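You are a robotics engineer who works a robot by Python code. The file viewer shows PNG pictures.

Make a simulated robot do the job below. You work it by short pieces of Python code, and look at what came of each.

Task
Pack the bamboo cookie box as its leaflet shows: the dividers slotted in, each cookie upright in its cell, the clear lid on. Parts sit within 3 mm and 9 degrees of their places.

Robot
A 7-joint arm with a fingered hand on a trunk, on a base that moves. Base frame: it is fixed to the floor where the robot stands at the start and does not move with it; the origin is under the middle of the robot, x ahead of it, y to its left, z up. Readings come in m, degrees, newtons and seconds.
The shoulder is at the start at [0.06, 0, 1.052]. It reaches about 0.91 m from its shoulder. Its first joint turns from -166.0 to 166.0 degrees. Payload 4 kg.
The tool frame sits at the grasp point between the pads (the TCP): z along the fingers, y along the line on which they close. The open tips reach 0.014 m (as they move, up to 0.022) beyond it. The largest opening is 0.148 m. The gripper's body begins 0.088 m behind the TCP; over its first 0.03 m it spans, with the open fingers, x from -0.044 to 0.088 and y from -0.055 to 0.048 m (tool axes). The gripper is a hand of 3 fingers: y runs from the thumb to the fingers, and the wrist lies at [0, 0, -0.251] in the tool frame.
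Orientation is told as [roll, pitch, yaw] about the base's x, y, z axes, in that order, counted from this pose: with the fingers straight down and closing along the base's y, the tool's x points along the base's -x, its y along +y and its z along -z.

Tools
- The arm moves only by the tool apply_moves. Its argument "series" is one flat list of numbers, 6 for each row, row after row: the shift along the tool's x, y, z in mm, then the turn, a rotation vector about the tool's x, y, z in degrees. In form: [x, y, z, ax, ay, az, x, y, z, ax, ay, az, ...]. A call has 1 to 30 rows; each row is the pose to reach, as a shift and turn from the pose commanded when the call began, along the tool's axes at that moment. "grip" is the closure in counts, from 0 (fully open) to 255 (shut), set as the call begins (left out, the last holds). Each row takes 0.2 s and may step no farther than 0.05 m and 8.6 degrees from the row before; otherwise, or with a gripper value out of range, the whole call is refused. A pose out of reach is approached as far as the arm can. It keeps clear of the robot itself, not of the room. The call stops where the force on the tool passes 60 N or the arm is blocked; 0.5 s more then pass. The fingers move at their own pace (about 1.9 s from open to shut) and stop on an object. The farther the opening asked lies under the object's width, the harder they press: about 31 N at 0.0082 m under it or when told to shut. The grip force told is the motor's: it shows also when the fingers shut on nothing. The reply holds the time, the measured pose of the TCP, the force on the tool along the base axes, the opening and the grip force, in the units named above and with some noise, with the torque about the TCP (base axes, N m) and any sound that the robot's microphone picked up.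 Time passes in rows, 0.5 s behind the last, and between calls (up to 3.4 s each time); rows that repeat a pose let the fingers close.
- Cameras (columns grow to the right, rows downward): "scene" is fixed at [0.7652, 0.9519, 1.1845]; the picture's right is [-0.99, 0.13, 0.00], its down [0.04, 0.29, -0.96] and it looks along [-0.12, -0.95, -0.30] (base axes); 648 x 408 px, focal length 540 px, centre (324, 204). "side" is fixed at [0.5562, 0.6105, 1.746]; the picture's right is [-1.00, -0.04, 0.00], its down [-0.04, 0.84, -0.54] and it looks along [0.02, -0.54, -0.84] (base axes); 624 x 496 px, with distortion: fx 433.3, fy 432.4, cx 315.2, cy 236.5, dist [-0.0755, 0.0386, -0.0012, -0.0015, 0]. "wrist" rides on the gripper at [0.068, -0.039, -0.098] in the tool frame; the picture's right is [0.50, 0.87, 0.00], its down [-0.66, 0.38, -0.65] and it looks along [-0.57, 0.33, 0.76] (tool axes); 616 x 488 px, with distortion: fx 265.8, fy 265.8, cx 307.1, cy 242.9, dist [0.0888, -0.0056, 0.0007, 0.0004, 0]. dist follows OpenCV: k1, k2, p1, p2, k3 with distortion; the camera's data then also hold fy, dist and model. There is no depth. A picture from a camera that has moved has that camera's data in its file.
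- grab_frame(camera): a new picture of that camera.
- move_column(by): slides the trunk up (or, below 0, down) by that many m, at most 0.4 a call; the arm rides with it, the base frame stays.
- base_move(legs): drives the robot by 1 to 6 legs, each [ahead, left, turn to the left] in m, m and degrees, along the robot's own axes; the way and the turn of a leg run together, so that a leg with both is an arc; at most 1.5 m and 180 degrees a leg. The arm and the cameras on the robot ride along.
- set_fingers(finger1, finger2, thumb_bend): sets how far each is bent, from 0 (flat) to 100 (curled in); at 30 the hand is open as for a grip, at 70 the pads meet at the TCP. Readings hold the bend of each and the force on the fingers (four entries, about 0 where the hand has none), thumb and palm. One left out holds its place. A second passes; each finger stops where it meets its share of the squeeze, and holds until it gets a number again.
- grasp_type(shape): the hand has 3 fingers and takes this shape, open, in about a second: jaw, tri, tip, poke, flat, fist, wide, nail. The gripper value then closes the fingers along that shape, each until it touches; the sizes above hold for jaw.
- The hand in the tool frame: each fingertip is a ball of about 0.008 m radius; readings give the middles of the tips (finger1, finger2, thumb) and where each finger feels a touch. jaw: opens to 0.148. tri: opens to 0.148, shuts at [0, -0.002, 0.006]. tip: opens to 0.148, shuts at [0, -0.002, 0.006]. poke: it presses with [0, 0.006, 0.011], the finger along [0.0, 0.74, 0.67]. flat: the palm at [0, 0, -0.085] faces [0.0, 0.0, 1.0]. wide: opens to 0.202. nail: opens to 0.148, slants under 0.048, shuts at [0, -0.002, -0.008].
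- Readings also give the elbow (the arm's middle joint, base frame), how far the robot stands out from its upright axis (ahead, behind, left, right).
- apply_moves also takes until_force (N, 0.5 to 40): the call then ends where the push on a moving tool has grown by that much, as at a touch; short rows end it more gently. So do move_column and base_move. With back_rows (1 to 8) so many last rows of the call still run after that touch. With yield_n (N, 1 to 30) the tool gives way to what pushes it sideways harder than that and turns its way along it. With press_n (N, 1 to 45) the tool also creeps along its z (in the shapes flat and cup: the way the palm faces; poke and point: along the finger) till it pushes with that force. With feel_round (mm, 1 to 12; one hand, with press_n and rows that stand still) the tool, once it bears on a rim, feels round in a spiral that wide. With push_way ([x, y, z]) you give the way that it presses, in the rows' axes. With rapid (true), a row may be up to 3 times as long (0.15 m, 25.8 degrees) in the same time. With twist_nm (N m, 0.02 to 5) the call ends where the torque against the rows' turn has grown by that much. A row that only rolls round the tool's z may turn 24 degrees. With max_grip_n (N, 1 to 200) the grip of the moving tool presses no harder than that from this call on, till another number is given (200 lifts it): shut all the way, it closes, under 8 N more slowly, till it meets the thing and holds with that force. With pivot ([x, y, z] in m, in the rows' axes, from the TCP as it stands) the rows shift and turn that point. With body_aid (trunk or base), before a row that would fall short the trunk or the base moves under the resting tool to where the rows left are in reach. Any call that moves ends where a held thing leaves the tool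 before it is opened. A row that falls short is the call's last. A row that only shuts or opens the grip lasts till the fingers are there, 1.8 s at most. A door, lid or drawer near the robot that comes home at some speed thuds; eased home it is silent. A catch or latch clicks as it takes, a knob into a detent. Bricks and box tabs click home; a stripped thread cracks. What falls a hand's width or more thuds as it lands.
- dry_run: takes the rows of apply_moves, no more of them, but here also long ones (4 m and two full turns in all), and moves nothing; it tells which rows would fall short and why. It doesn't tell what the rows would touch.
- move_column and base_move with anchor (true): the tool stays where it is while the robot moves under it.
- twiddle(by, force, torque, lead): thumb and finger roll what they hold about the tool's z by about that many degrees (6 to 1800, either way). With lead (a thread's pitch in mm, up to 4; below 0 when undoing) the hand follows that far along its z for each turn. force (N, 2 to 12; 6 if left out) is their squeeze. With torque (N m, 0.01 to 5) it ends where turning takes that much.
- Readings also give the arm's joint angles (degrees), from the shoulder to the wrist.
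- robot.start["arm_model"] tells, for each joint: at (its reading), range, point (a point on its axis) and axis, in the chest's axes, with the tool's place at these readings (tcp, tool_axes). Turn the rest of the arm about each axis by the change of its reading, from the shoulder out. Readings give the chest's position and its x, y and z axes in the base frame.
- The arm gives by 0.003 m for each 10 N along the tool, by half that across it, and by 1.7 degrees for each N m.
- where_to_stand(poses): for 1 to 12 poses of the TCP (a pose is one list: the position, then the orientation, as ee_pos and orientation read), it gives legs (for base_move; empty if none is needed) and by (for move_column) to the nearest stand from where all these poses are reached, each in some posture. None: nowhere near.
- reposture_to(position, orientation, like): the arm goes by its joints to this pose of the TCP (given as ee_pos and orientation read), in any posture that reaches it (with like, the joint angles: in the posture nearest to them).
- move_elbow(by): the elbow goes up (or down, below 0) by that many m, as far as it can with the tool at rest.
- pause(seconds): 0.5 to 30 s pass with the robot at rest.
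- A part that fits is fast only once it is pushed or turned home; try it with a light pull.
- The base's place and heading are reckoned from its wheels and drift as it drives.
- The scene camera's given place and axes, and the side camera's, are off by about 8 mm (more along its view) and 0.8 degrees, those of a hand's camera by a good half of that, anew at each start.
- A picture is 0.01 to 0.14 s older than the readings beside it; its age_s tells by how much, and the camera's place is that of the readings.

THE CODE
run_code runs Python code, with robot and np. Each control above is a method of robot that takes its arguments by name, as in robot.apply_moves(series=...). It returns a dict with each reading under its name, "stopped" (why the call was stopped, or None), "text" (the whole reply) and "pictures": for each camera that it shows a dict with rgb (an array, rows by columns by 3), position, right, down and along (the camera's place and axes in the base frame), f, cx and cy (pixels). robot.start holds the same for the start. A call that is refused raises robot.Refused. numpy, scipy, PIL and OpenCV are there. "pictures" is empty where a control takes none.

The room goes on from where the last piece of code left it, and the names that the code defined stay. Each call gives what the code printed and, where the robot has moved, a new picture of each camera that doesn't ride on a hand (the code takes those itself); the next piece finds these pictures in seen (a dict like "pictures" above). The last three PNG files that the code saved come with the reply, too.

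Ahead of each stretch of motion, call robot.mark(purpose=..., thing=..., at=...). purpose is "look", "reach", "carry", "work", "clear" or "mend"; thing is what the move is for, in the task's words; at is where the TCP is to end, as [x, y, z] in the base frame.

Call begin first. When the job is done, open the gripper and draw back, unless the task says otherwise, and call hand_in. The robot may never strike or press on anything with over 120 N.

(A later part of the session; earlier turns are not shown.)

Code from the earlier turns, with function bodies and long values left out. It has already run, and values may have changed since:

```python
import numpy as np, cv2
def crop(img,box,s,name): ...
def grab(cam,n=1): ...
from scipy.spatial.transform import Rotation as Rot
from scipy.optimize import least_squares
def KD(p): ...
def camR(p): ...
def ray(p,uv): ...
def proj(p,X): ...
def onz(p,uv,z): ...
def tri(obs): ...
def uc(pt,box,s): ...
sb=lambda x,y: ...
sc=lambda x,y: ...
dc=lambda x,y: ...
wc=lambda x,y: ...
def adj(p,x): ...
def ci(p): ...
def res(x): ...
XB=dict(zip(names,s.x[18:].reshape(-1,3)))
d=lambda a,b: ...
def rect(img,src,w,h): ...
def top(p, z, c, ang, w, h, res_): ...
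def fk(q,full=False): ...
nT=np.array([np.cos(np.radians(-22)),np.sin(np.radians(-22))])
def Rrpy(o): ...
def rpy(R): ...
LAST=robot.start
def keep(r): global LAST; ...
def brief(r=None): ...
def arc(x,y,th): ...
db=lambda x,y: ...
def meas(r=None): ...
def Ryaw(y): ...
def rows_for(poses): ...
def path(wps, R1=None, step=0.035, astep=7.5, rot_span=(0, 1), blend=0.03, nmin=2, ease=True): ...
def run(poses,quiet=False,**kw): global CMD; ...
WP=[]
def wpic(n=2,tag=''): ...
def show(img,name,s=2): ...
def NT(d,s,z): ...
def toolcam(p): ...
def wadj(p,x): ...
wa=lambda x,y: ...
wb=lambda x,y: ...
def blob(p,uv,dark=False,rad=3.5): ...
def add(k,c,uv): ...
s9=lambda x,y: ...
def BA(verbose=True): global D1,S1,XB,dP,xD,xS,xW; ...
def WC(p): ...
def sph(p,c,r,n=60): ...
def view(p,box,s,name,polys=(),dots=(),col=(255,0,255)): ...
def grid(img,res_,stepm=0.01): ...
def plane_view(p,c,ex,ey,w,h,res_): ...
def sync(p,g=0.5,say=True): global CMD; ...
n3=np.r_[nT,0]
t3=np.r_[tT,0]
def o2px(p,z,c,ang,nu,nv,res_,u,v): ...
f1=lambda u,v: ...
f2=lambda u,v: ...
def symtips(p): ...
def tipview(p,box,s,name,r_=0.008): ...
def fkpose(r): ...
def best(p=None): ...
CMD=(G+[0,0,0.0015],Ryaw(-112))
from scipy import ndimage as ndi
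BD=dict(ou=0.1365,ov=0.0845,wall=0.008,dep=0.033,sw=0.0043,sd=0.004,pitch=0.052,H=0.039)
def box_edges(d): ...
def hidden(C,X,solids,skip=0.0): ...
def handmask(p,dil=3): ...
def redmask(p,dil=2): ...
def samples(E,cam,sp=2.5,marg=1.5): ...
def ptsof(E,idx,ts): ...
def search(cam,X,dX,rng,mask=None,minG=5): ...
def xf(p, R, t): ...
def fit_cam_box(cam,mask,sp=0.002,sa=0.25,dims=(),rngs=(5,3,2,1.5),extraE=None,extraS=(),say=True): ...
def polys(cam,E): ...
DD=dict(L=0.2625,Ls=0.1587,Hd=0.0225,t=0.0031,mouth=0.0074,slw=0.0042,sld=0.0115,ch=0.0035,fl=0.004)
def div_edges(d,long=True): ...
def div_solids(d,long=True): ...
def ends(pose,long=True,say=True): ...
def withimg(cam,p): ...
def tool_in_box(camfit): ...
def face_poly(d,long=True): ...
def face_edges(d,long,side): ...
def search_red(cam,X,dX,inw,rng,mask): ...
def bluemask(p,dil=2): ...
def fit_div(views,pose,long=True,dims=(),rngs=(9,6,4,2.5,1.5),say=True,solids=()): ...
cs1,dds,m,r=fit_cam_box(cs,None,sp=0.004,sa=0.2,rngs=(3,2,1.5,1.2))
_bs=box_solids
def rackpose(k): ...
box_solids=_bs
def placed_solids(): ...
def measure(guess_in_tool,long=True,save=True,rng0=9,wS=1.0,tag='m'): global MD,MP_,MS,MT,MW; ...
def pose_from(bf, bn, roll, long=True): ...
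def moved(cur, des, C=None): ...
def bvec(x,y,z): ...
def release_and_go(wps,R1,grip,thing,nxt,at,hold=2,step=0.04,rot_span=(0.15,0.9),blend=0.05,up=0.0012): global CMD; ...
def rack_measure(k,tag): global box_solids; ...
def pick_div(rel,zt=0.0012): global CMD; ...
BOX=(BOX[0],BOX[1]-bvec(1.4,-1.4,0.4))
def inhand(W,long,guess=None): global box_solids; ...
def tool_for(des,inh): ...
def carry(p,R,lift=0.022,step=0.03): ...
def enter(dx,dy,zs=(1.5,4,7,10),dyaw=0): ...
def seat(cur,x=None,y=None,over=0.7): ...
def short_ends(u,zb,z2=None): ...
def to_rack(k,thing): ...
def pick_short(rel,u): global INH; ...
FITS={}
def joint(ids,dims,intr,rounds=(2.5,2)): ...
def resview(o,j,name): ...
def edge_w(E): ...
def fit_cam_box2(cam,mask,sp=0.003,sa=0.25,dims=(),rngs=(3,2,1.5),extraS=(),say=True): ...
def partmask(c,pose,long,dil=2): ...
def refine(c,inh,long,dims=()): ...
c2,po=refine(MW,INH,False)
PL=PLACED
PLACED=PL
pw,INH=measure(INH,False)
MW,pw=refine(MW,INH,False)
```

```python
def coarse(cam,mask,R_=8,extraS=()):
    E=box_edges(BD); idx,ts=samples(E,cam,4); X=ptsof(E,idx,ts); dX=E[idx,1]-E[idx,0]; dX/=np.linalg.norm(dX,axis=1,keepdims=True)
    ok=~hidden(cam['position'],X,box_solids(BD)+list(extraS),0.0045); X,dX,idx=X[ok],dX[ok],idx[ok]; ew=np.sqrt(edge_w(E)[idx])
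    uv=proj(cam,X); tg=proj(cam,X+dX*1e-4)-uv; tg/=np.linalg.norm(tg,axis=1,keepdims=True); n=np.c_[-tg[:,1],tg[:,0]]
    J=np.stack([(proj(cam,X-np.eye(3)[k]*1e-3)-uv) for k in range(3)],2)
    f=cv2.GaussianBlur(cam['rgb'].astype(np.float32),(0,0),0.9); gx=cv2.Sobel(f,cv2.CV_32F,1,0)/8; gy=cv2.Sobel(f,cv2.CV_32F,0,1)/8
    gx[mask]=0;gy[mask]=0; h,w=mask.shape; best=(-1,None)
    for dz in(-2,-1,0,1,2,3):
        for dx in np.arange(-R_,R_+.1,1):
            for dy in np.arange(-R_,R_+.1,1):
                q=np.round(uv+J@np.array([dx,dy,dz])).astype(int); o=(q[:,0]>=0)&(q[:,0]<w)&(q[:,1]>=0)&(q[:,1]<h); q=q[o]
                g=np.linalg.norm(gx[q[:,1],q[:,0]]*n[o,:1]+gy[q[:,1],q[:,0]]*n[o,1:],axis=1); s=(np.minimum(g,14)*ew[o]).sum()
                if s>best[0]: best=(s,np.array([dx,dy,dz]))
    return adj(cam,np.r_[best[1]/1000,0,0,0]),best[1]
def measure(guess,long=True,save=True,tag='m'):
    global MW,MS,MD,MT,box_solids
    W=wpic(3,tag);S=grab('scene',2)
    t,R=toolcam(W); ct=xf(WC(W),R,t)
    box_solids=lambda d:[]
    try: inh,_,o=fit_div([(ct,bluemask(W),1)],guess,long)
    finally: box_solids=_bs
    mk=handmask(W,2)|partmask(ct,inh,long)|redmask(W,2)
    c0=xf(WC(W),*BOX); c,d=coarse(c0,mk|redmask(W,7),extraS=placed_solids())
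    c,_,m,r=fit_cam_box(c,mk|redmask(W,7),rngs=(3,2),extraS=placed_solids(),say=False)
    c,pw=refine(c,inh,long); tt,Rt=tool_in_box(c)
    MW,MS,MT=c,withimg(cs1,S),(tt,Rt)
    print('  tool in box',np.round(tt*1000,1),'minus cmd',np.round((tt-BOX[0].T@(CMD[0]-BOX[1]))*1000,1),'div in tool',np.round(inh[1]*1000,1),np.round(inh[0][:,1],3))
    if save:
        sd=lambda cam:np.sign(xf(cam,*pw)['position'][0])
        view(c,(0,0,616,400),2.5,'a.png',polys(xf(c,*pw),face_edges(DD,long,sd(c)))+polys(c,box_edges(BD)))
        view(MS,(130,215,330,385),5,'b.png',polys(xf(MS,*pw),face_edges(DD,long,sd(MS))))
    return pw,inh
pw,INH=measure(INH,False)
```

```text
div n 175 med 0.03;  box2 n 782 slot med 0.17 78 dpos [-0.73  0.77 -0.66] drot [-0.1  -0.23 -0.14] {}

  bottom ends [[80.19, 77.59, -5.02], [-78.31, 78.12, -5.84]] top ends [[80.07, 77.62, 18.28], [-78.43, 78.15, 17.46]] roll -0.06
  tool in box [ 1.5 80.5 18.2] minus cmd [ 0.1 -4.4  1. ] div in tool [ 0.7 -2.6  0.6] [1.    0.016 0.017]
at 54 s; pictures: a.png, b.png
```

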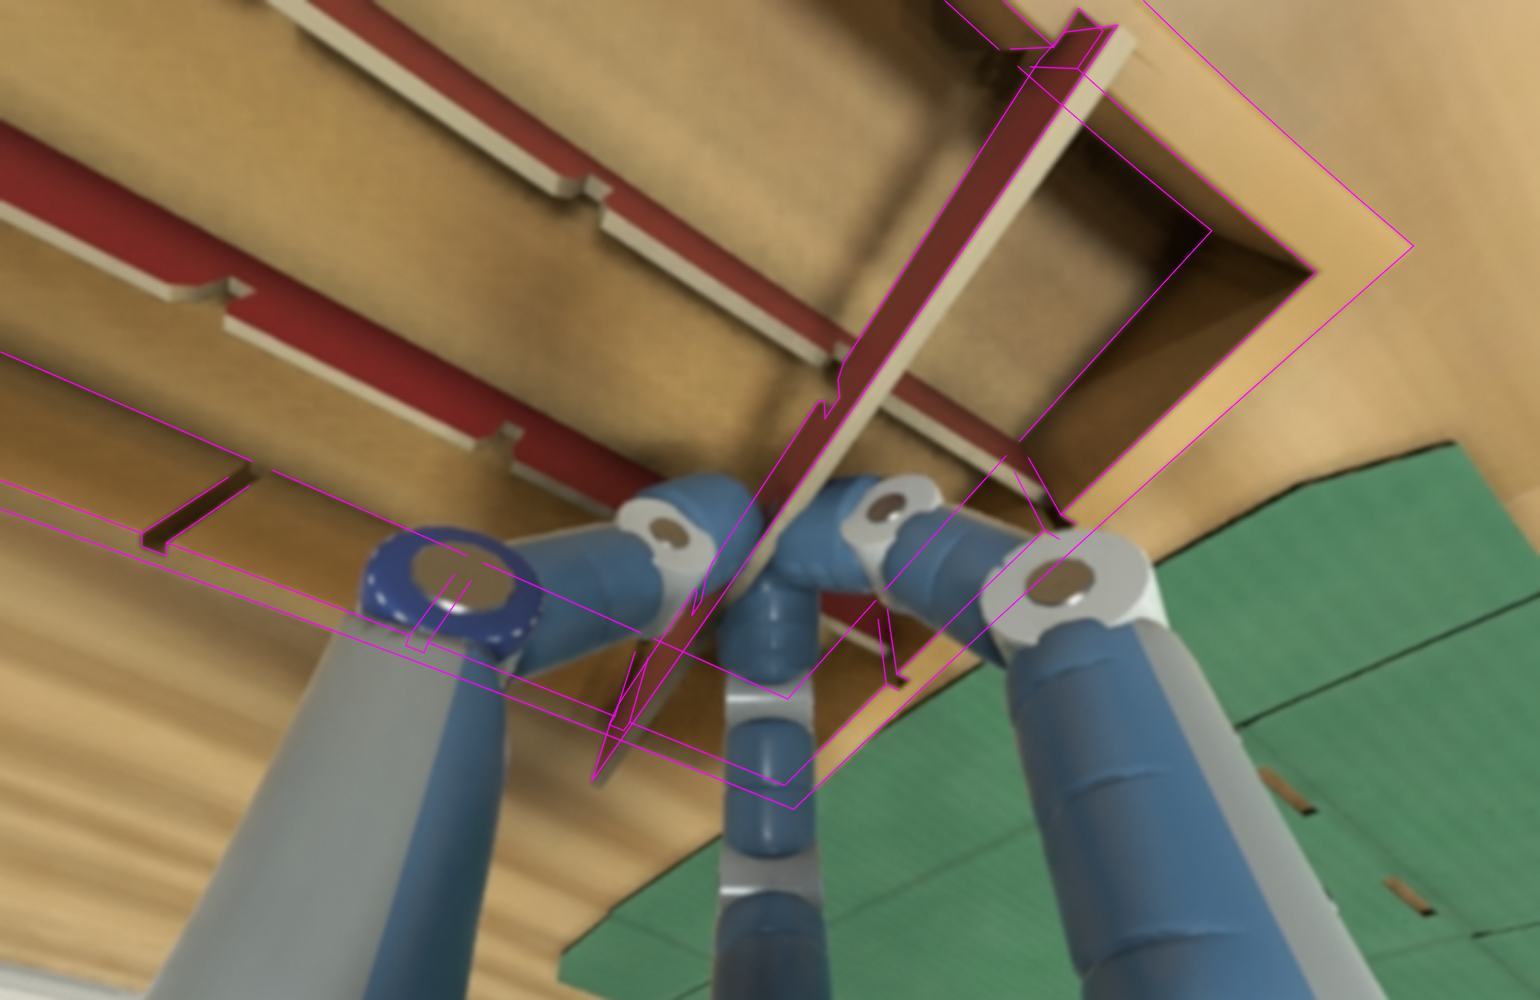

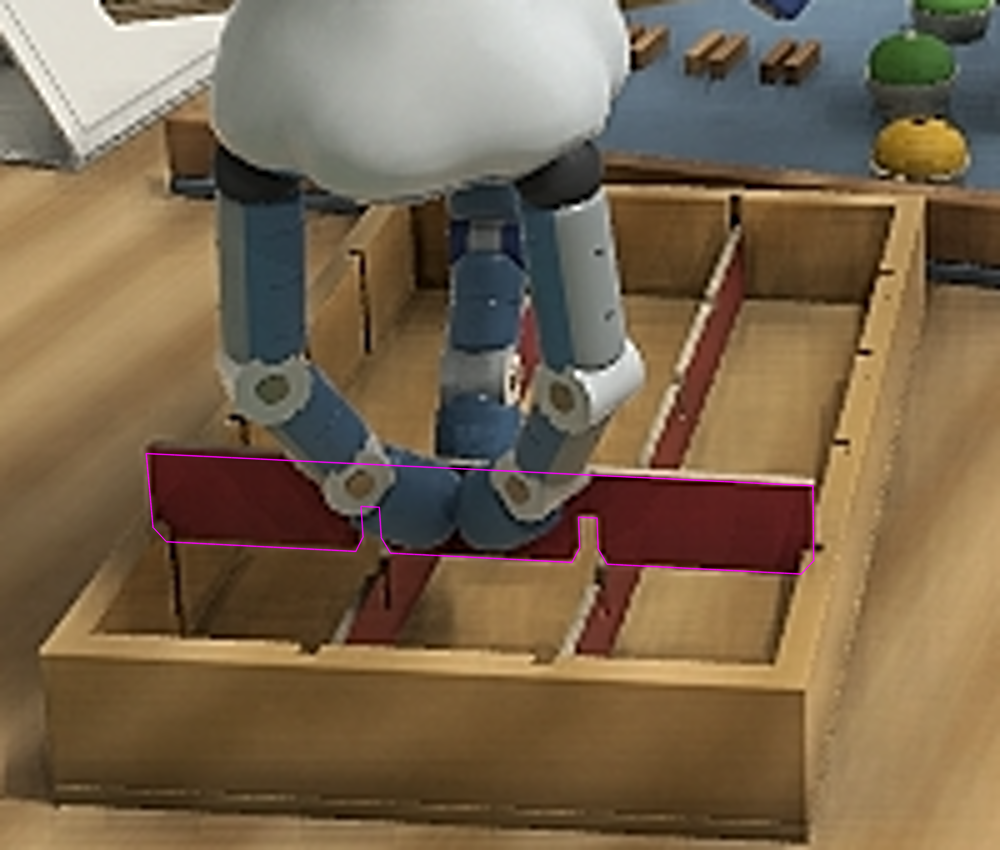

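```python
def seat(cur,y,over=0.6):
    des=pose_from(*short_ends(y,-33.8-over),0); p,R=moved(cur,des)
    w=p.copy(); w[2]=CMD[0][2]-0.005
    return run(path([w,p],R,step=0.005,rot_span=(0,0.4),blend=0.003),until_force=5)
seat(pw,78)
pw,INH=measure(INH,False)
```

```text
t 56.7 pos [0.7968, 0.3803, 0.8507] ori [-3.8, 1.0, -11.4] F [0.1, -0.1, 1.6] M [0.02, -0.04, 0.01] w 0.0082 gf 8.8 stop stopped in row 8: the force on the tool changed by as much as was asked; the commanded pose now lies on the row's line, as far along as the tool got
  | ['touch: [[0.0058, -0.0002, 0.0036], [-0.0095, 0.0013, 0.0039], [-0.0002, -0.0045, 0.005]]', "joints allow a turn about the tool's z of: [240.0, -150.0]", "stopped in row 8: the force on the tool changed by as much as was asked; the commanded pose now lies on the row's line, as far along as the tool got"]
  div n 29 med 0.03;  box2 n 858 slot med 0.16 114 dpos [-0.38 -0.06 -0.5 ] drot [ 0.18 -0.17 -0.07] {}

  bottom ends [[77.01, 80.25, -34.12], [-81.41, 78.34, -29.53]] top ends [[77.7, 79.71, -10.84], [-80.72, 77.8, -6.24]] roll 1.34
  tool in box [ 0.2 81.5 -7.9] minus cmd [-0.9 -4.  -1.3] div in tool [ 1.7 -2.6  0.9] [ 1.    -0.002 -0.011]
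at 57 s; pictures: scene, side, a.png, b.png
```

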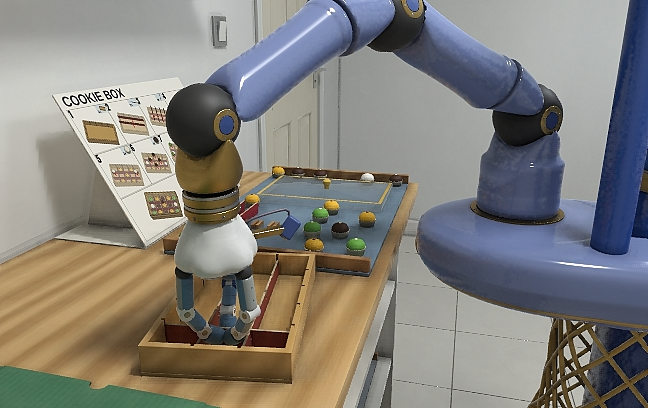

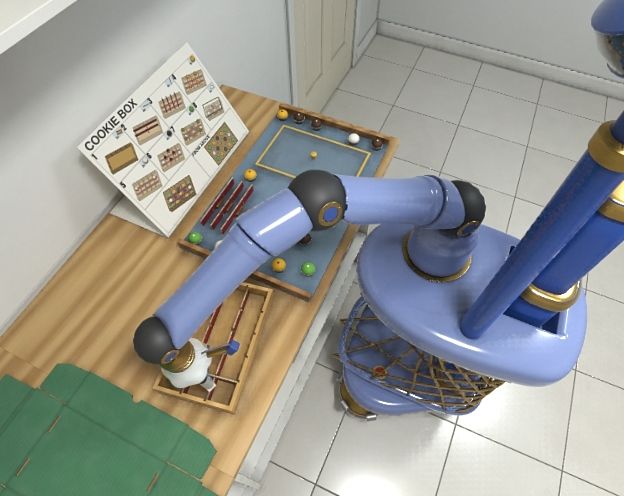

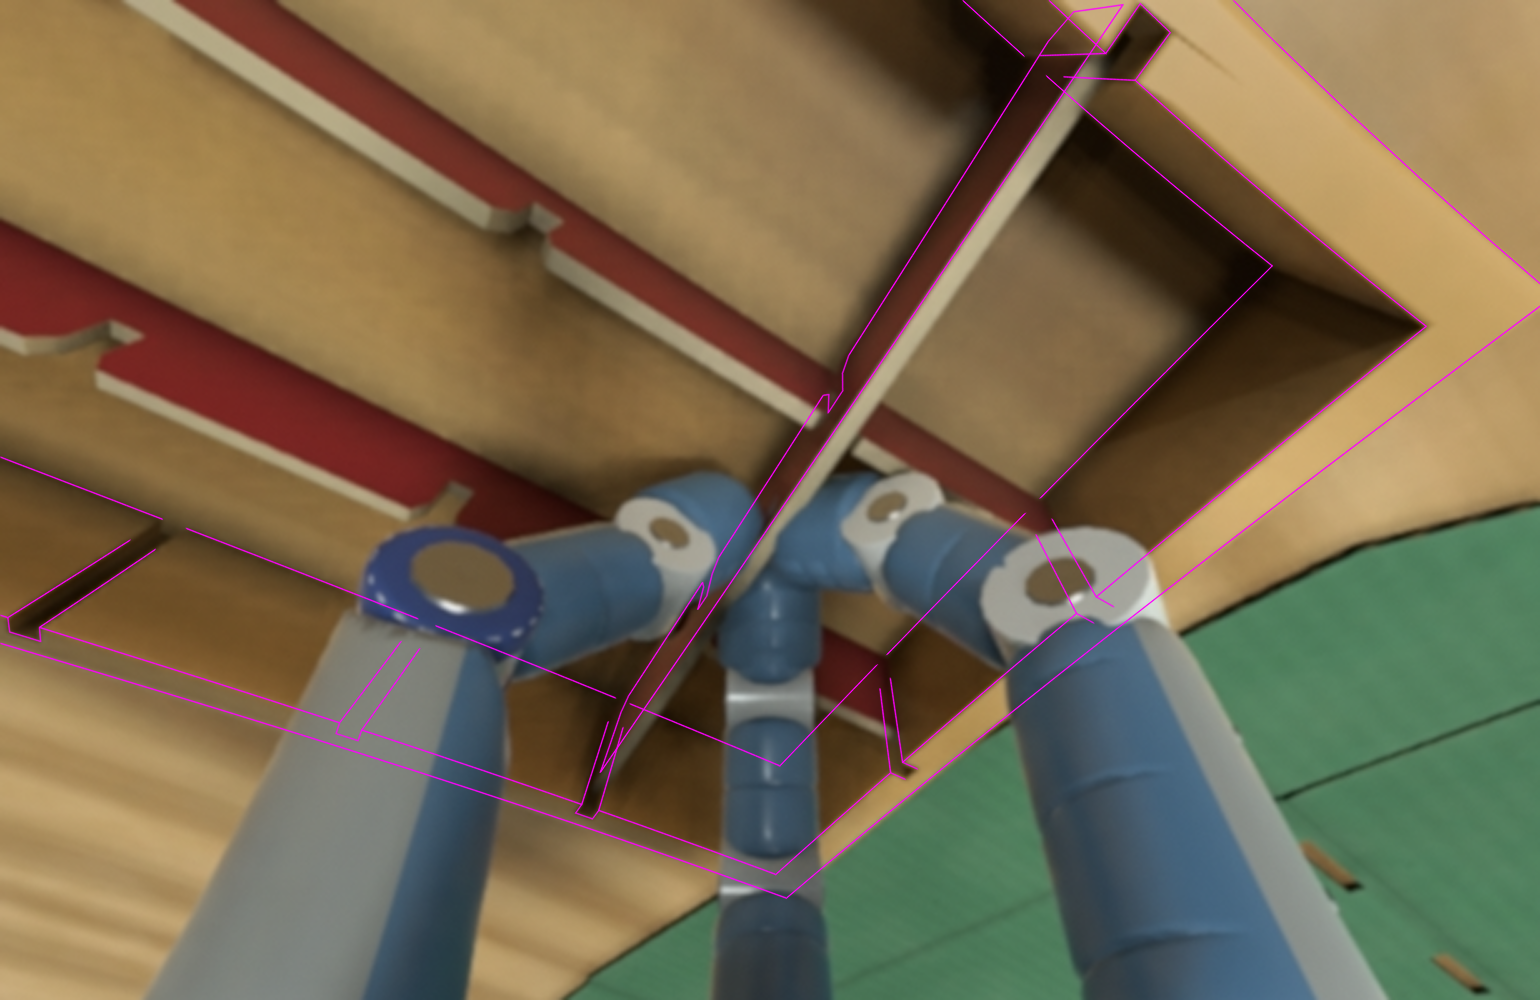

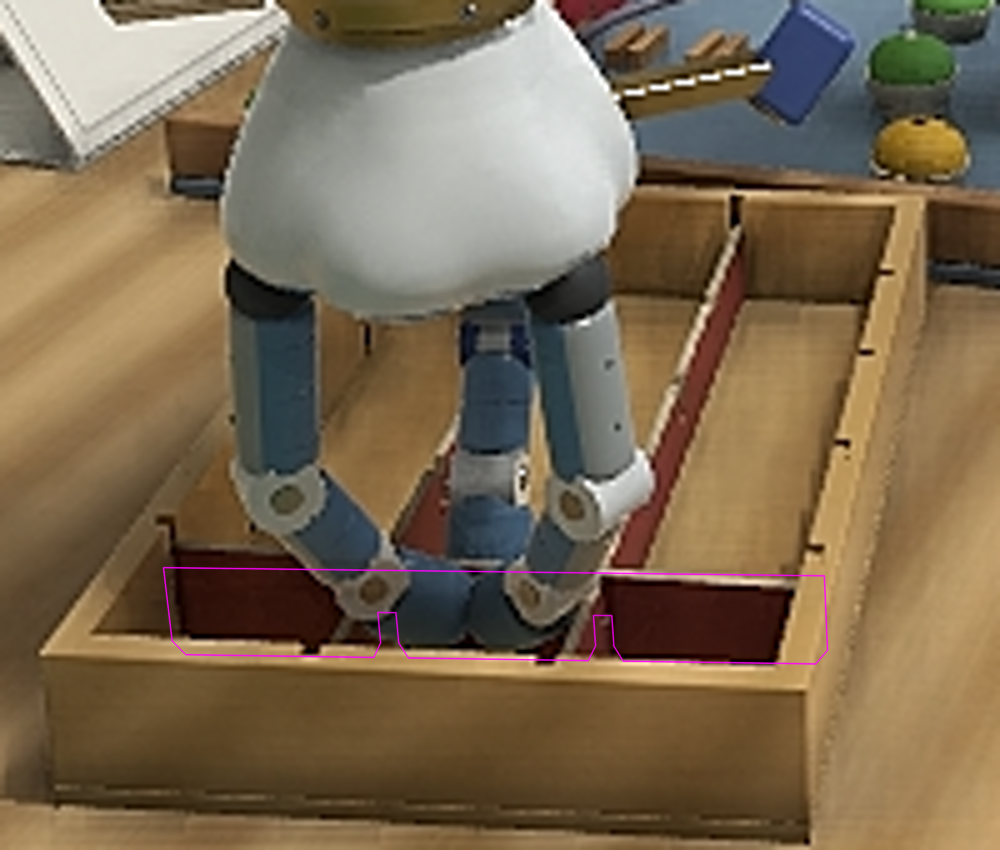

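```python
import re
def run(poses,quiet=False,**kw):
    global CMD
    C0=CMD; r=keep(robot.apply_moves(series=rows_for(poses),**kw))
    mm=re.search(r'stopped in row (\d+)',r['stopped'] or '')
    if mm and "row's line" in r['stopped']:
        k=int(mm.group(1))-1; a=(poses[k-1] if k>0 else C0); b=poses[k]; pm=(meas(r)[0]+fkpose(r)[0])/2
        d=np.array(b[0])-a[0]; s=np.clip((pm-a[0])@d/(d@d+1e-12),-1,1); CMD=(a[0]+s*d,b[1])
    elif r['stopped'] or 'press_n' in kw or 'yield_n' in kw: CMD=best()
    else: CMD=(np.array(poses[-1][0],float),poses[-1][1])
    if not quiet: brief(r)
    extra=[l for l in r['text'].split('\n') if l.split(':')[0] not in robot.start.keys() and not l.startswith(('joints allow','stopped'))]
    if extra: print('  |',extra)
    return r
CMD=best(WP[-1]); print(CMD[0],rpy(CMD[1]))
def let_go_short():
    P0,Rc=CMD; robot.mark(purpose='clear',thing='short divider',at=(P0+[0,0,0.035]).tolist())
    run([(P0+[0,0,z],Rc) for z in(0.0008,0.002,0.006,0.016,0.028,0.035)],grip=228)
let_go_short()
print(LAST['fingertips'],LAST['finger forces'])
def check_short(u):
    global MW
    W=wpic(3,'chk'); S=grab('scene',2); nom=(np.array([[0,1.,0],[-1,0,0],[0,0,1]]).T,np.array([0,u/1000,-0.0338+DD['Hd']]))
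    mk=handmask(W,2)|redmask(W,7)
    c,d=coarse(xf(WC(W),*BOX),mk,extraS=placed_solids()); c,_,m,r=fit_cam_box(c,mk,rngs=(3,2),extraS=placed_solids(),say=False)
    mk=handmask(W,2)
    for pp,lg in PLACED+[(nom,False)]: mk|=partmask(c,pp,lg,3)
    c,_,m,r=fit_cam_box2(c,mk); MW=c
    tt,Rt=tool_in_box(c); print('  tool in box',np.round(tt*1000,1),'minus cmd',np.round((tt-BOX[0].T@(CMD[0]-BOX[1]))*1000,1))
    view(c,(100,0,560,360),3,'a.png',polys(xf(c,*nom),face_edges(DD,False,-1)))
    cS=withimg(cs1,S); view(cS,(130,235,330,385),7,'b.png',polys(xf(cS,*nom),face_edges(DD,False,1)))
    return nom
nom=check_short(78)
```

```text
[0.79695123 0.37977275 0.85055121] [ -3.77993294   0.97918909 -11.35213536]
t 58.9 pos [0.7975, 0.3789, 0.885] ori [-3.8, 1.1, -11.3] F [-0.3, -0.1, 0.5] M [-0.01, -0.02, -0.01] w 0.0152 gf 0.1 stop None
[[0.0135, 0.0069, 0.0041], [-0.0127, 0.0079, 0.0044], [0.0005, -0.0149, 0.0058]] [0.0, 0.0, 0.0, 0.0, 0.1, 0.0]
  box2 n 779 slot med 0.14 71 dpos [-0.39 -0.13 -0.32] drot [ 0.11 -0.15 -0.05] {}
  tool in box [ 0.2 81.4 26.7] minus cmd [-1.1 -3.6 -1.5]
at 59 s; pictures: scene, side, a.png, b.png
```

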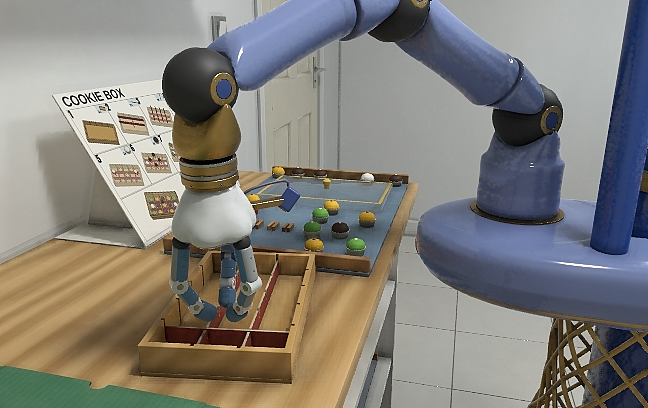

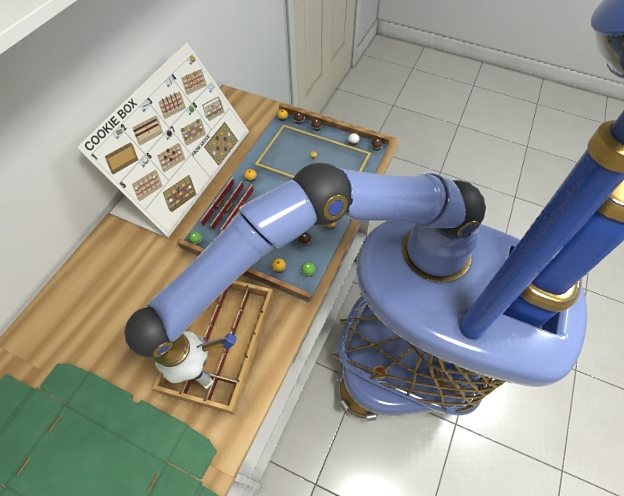

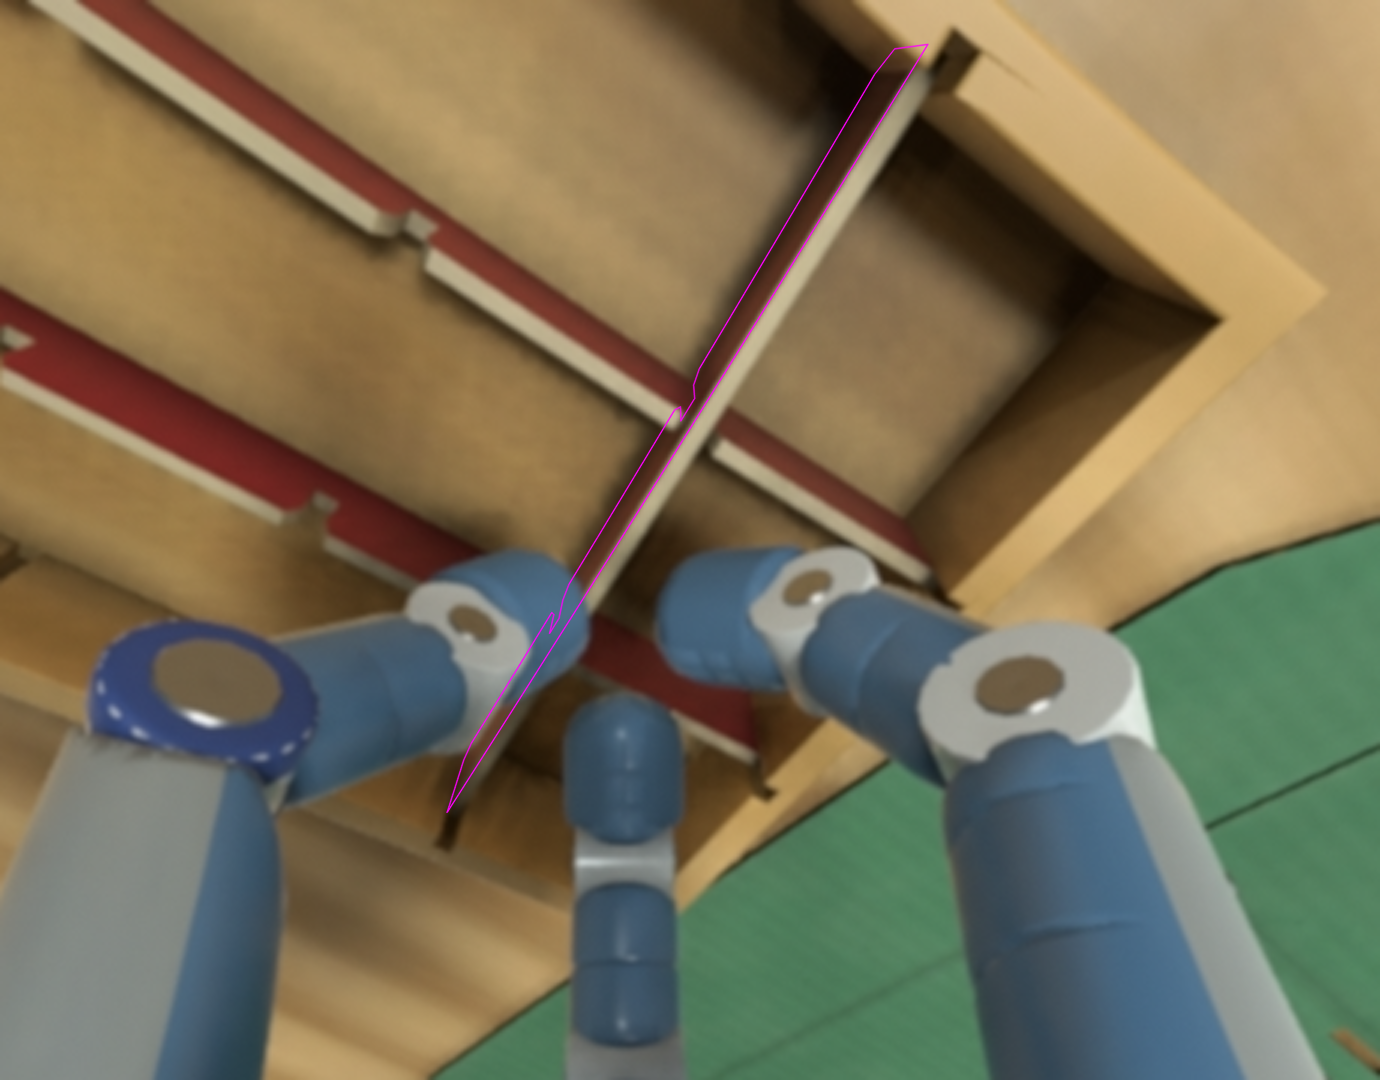

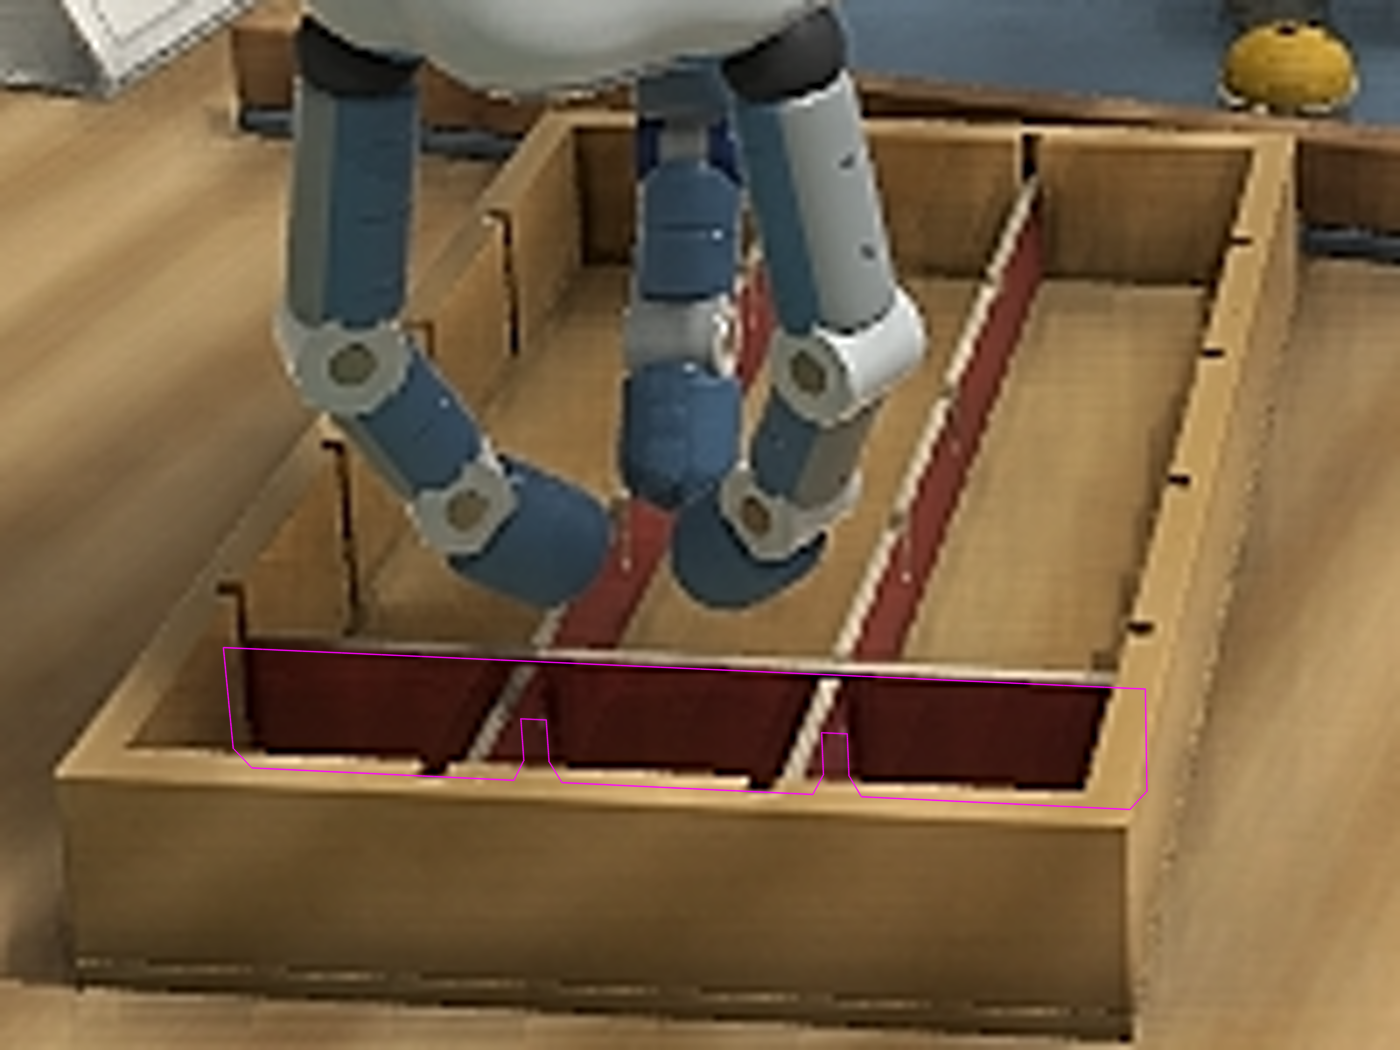

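```python
PLACED.append((nom,False))
def to_rack2(k):
    c=(XB[k+'far']+XB[k+'near'])/2; c=NT(c[:2]@nT,0.2438,0.8508); G=c+n3*0.002; G[2]=0.8518
    robot.mark(purpose='reach',thing='short divider',at=G.tolist())
    a=CMD[0].copy(); w1=a+(G-a)*0.15; w1[2]=0.91; w2=G+t3*0.03-n3*0.012+[0,0,0.058]
    run(path([w1,w2,G+[0,0,0.024]],Ryaw(-112),step=0.042,astep=8.3,rot_span=(0,0.85),blend=0.08),grip=215)
    return rack_measure(k,k+'near')
po,rel=to_rack2('S2')
```

```text
t 63.2 pos [0.7872, -0.054, 0.8757] ori [-0.1, -0.2, -111.7] F [-0.1, 0.2, -0.1] M [0.0, -0.02, -0.04] w 0.0222 gf 0.1 stop None
  cam tool [ 0.7869 -0.0544  0.8744] [-2.0000e-02 -1.8000e-01 -1.1172e+02] minus cmd [ 2.3 -0.3 -1.4] [-0.16  0.08  0.28]
  div n 258 med 0.05;
 S2 [ 0.7829 -0.055   0.8492] in tool [-1.9 -3.4 25.2] yaw in tool 0.6 fk [ 0.7864 -0.0541  0.8753]
at 63 s; pictures: scene, side, a.png
```

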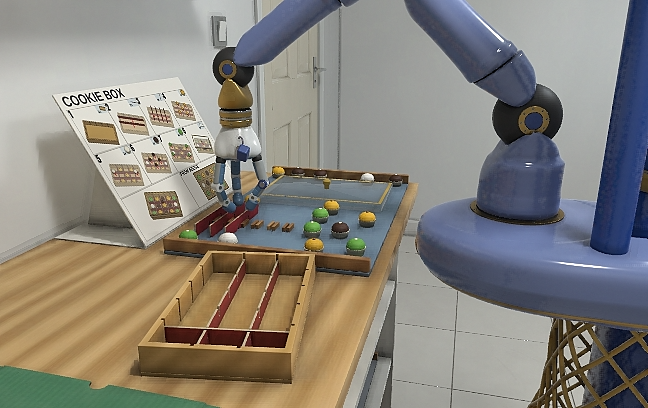

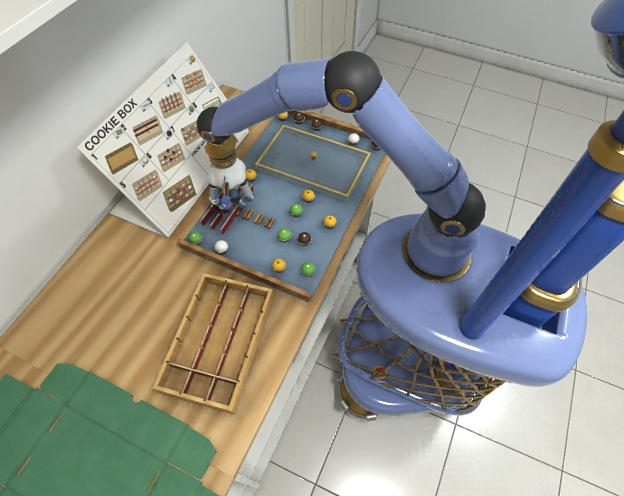

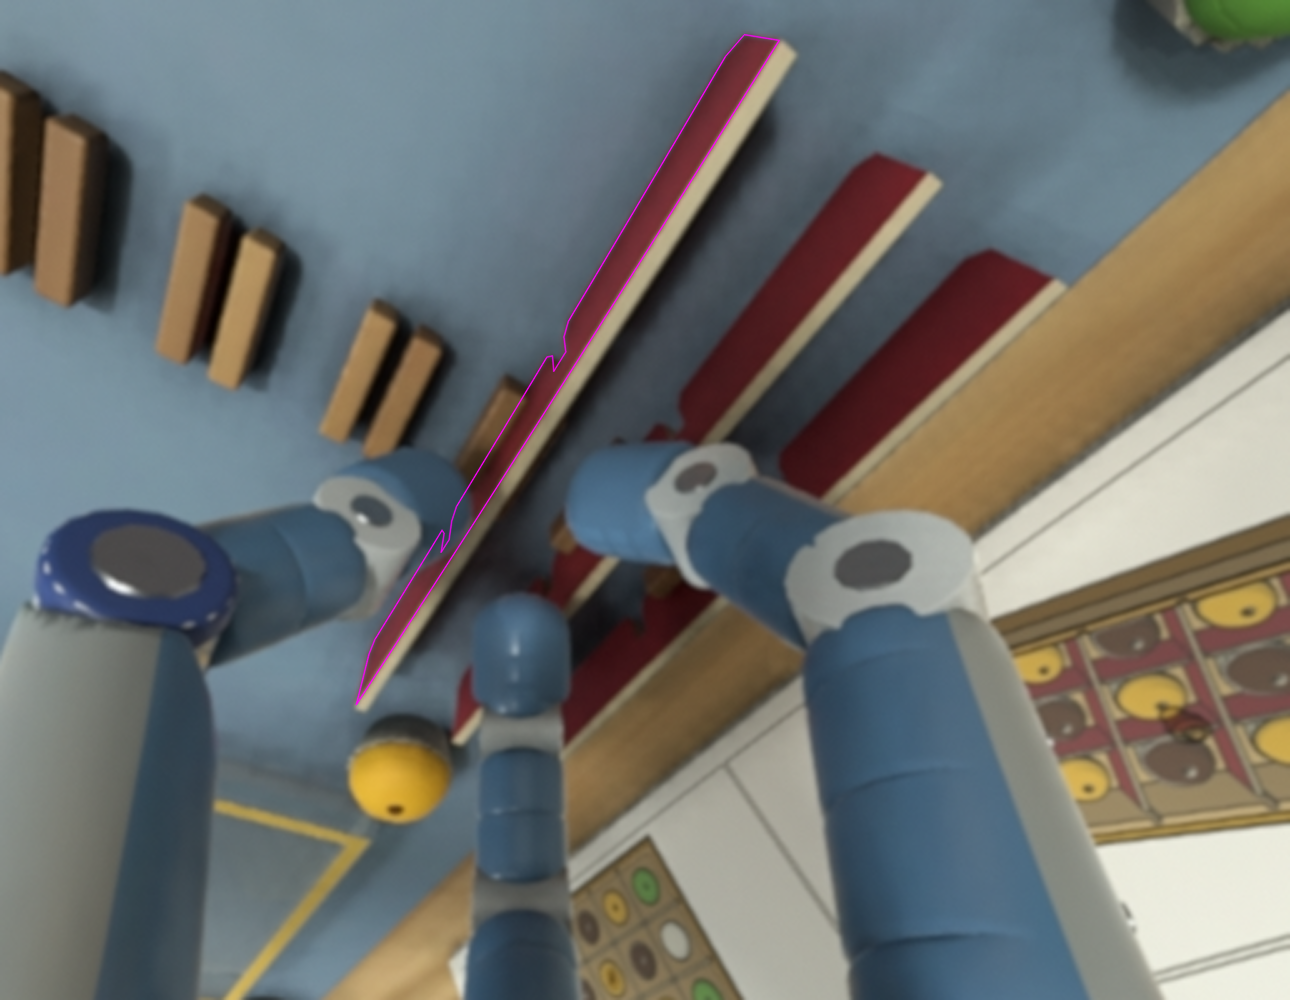

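```python
def resync(g=0.6):
    global CMD
    b,Rb=best(WP[-1]); CMD=(CMD[0]+g*(b-CMD[0]),Rot.from_rotvec(g*Rot.from_matrix(Rb@CMD[1].T).as_rotvec()).as_matrix()@CMD[1])
resync(0.6)
p,R=pick_short(rel,26)
if abs(INH[1][0])<0.006 and abs(INH[0][1,2])<0.17:
    carry(p+bvec(0,4,-0.5),R,0.018,step=0.035)
    pw,INH=measure(INH,False)
```

```text
t 64.0 pos [0.7837, -0.0556, 0.8533] ori [-0.1, -0.2, -111.7] F [0.4, 0.0, 0.5] M [0.01, -0.01, -0.01] w 0.0222 gf 0.1 stop None
t 65.7 pos [0.7829, -0.0569, 0.8518] ori [-0.1, -0.2, -111.8] F [-0.8, 0.8, 0.0] M [-0.04, 0.01, 0.01] w 0.0122 gf 8.6 stop None
  | ['mean force: [1.47, 1.51, 0.16]', 'touch: [[0.0053, 0.0008, 0.0027], [-0.0044, 0.0013, 0.0019], [-0.0002, -0.0045, 0.0039]]']
[[0.0076, 0.0046, 0.0033], [-0.0055, 0.005, 0.0018], [0.0006, -0.0092, 0.0035]] [5.9, 6.8, 0.0, 0.0, 8.9, 0.1]
t 66.9 pos [0.7848, -0.0579, 0.8957] ori [-0.1, -0.2, -111.7] F [-1.0, 0.6, -0.4] M [0.01, -0.02, 0.0] w 0.0086 gf 7.4 stop None
  | ['touch: [[0.0049, 0.002, 0.0047], [-0.0045, 0.0013, 0.0045], [-0.0003, -0.0044, 0.0051]]']
[[0.0063, 0.0048, 0.0047], [-0.0058, 0.0049, 0.003], [-0.0002, -0.0101, 0.0042]] [4.7, 5.0, 0.0, 0.0, 6.1, 0.0]
  div n 297 med 0.04;
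 in hand [ 0.7 -1.5  0.1] long axis [1.    0.007 0.014] up [ 0.014 -0.079 -0.997]
[0.78436691 0.32363169 0.88704269] [ -4.55208368   0.81400106 -11.6338311 ]
t 71.8 pos [0.7848, 0.3285, 0.8866] ori [-4.6, 0.9, -11.8] F [0.0, -0.4, -0.7] M [-0.02, -0.02, 0.02] w 0.0085 gf 7.0 stop None
  | ['touch: [[0.0043, 0.0025, 0.0039], [-0.0025, 0.0014, 0.0041], [-0.0005, -0.0044, 0.0046]]']
  div n 186 med 0.04;  box2 n 923 slot med 0.16 105 dpos [-0.64  0.64 -0.15] drot [-0.1  -0.18 -0.11] {}

  bottom ends [[78.24, 27.8, 6.24], [-80.25, 28.12, 4.76]] top ends [[78.02, 27.57, 29.54], [-80.47, 27.9, 28.06]] roll 0.56
  tool in box [-0.6 29.3 28.5] minus cmd [-1.3 -2.1 -0.7] div in tool [ 0.6 -1.6 -0.1] [1.    0.007 0.026]
at 72 s; pictures: scene, side, c.png, a.png, b.png
```

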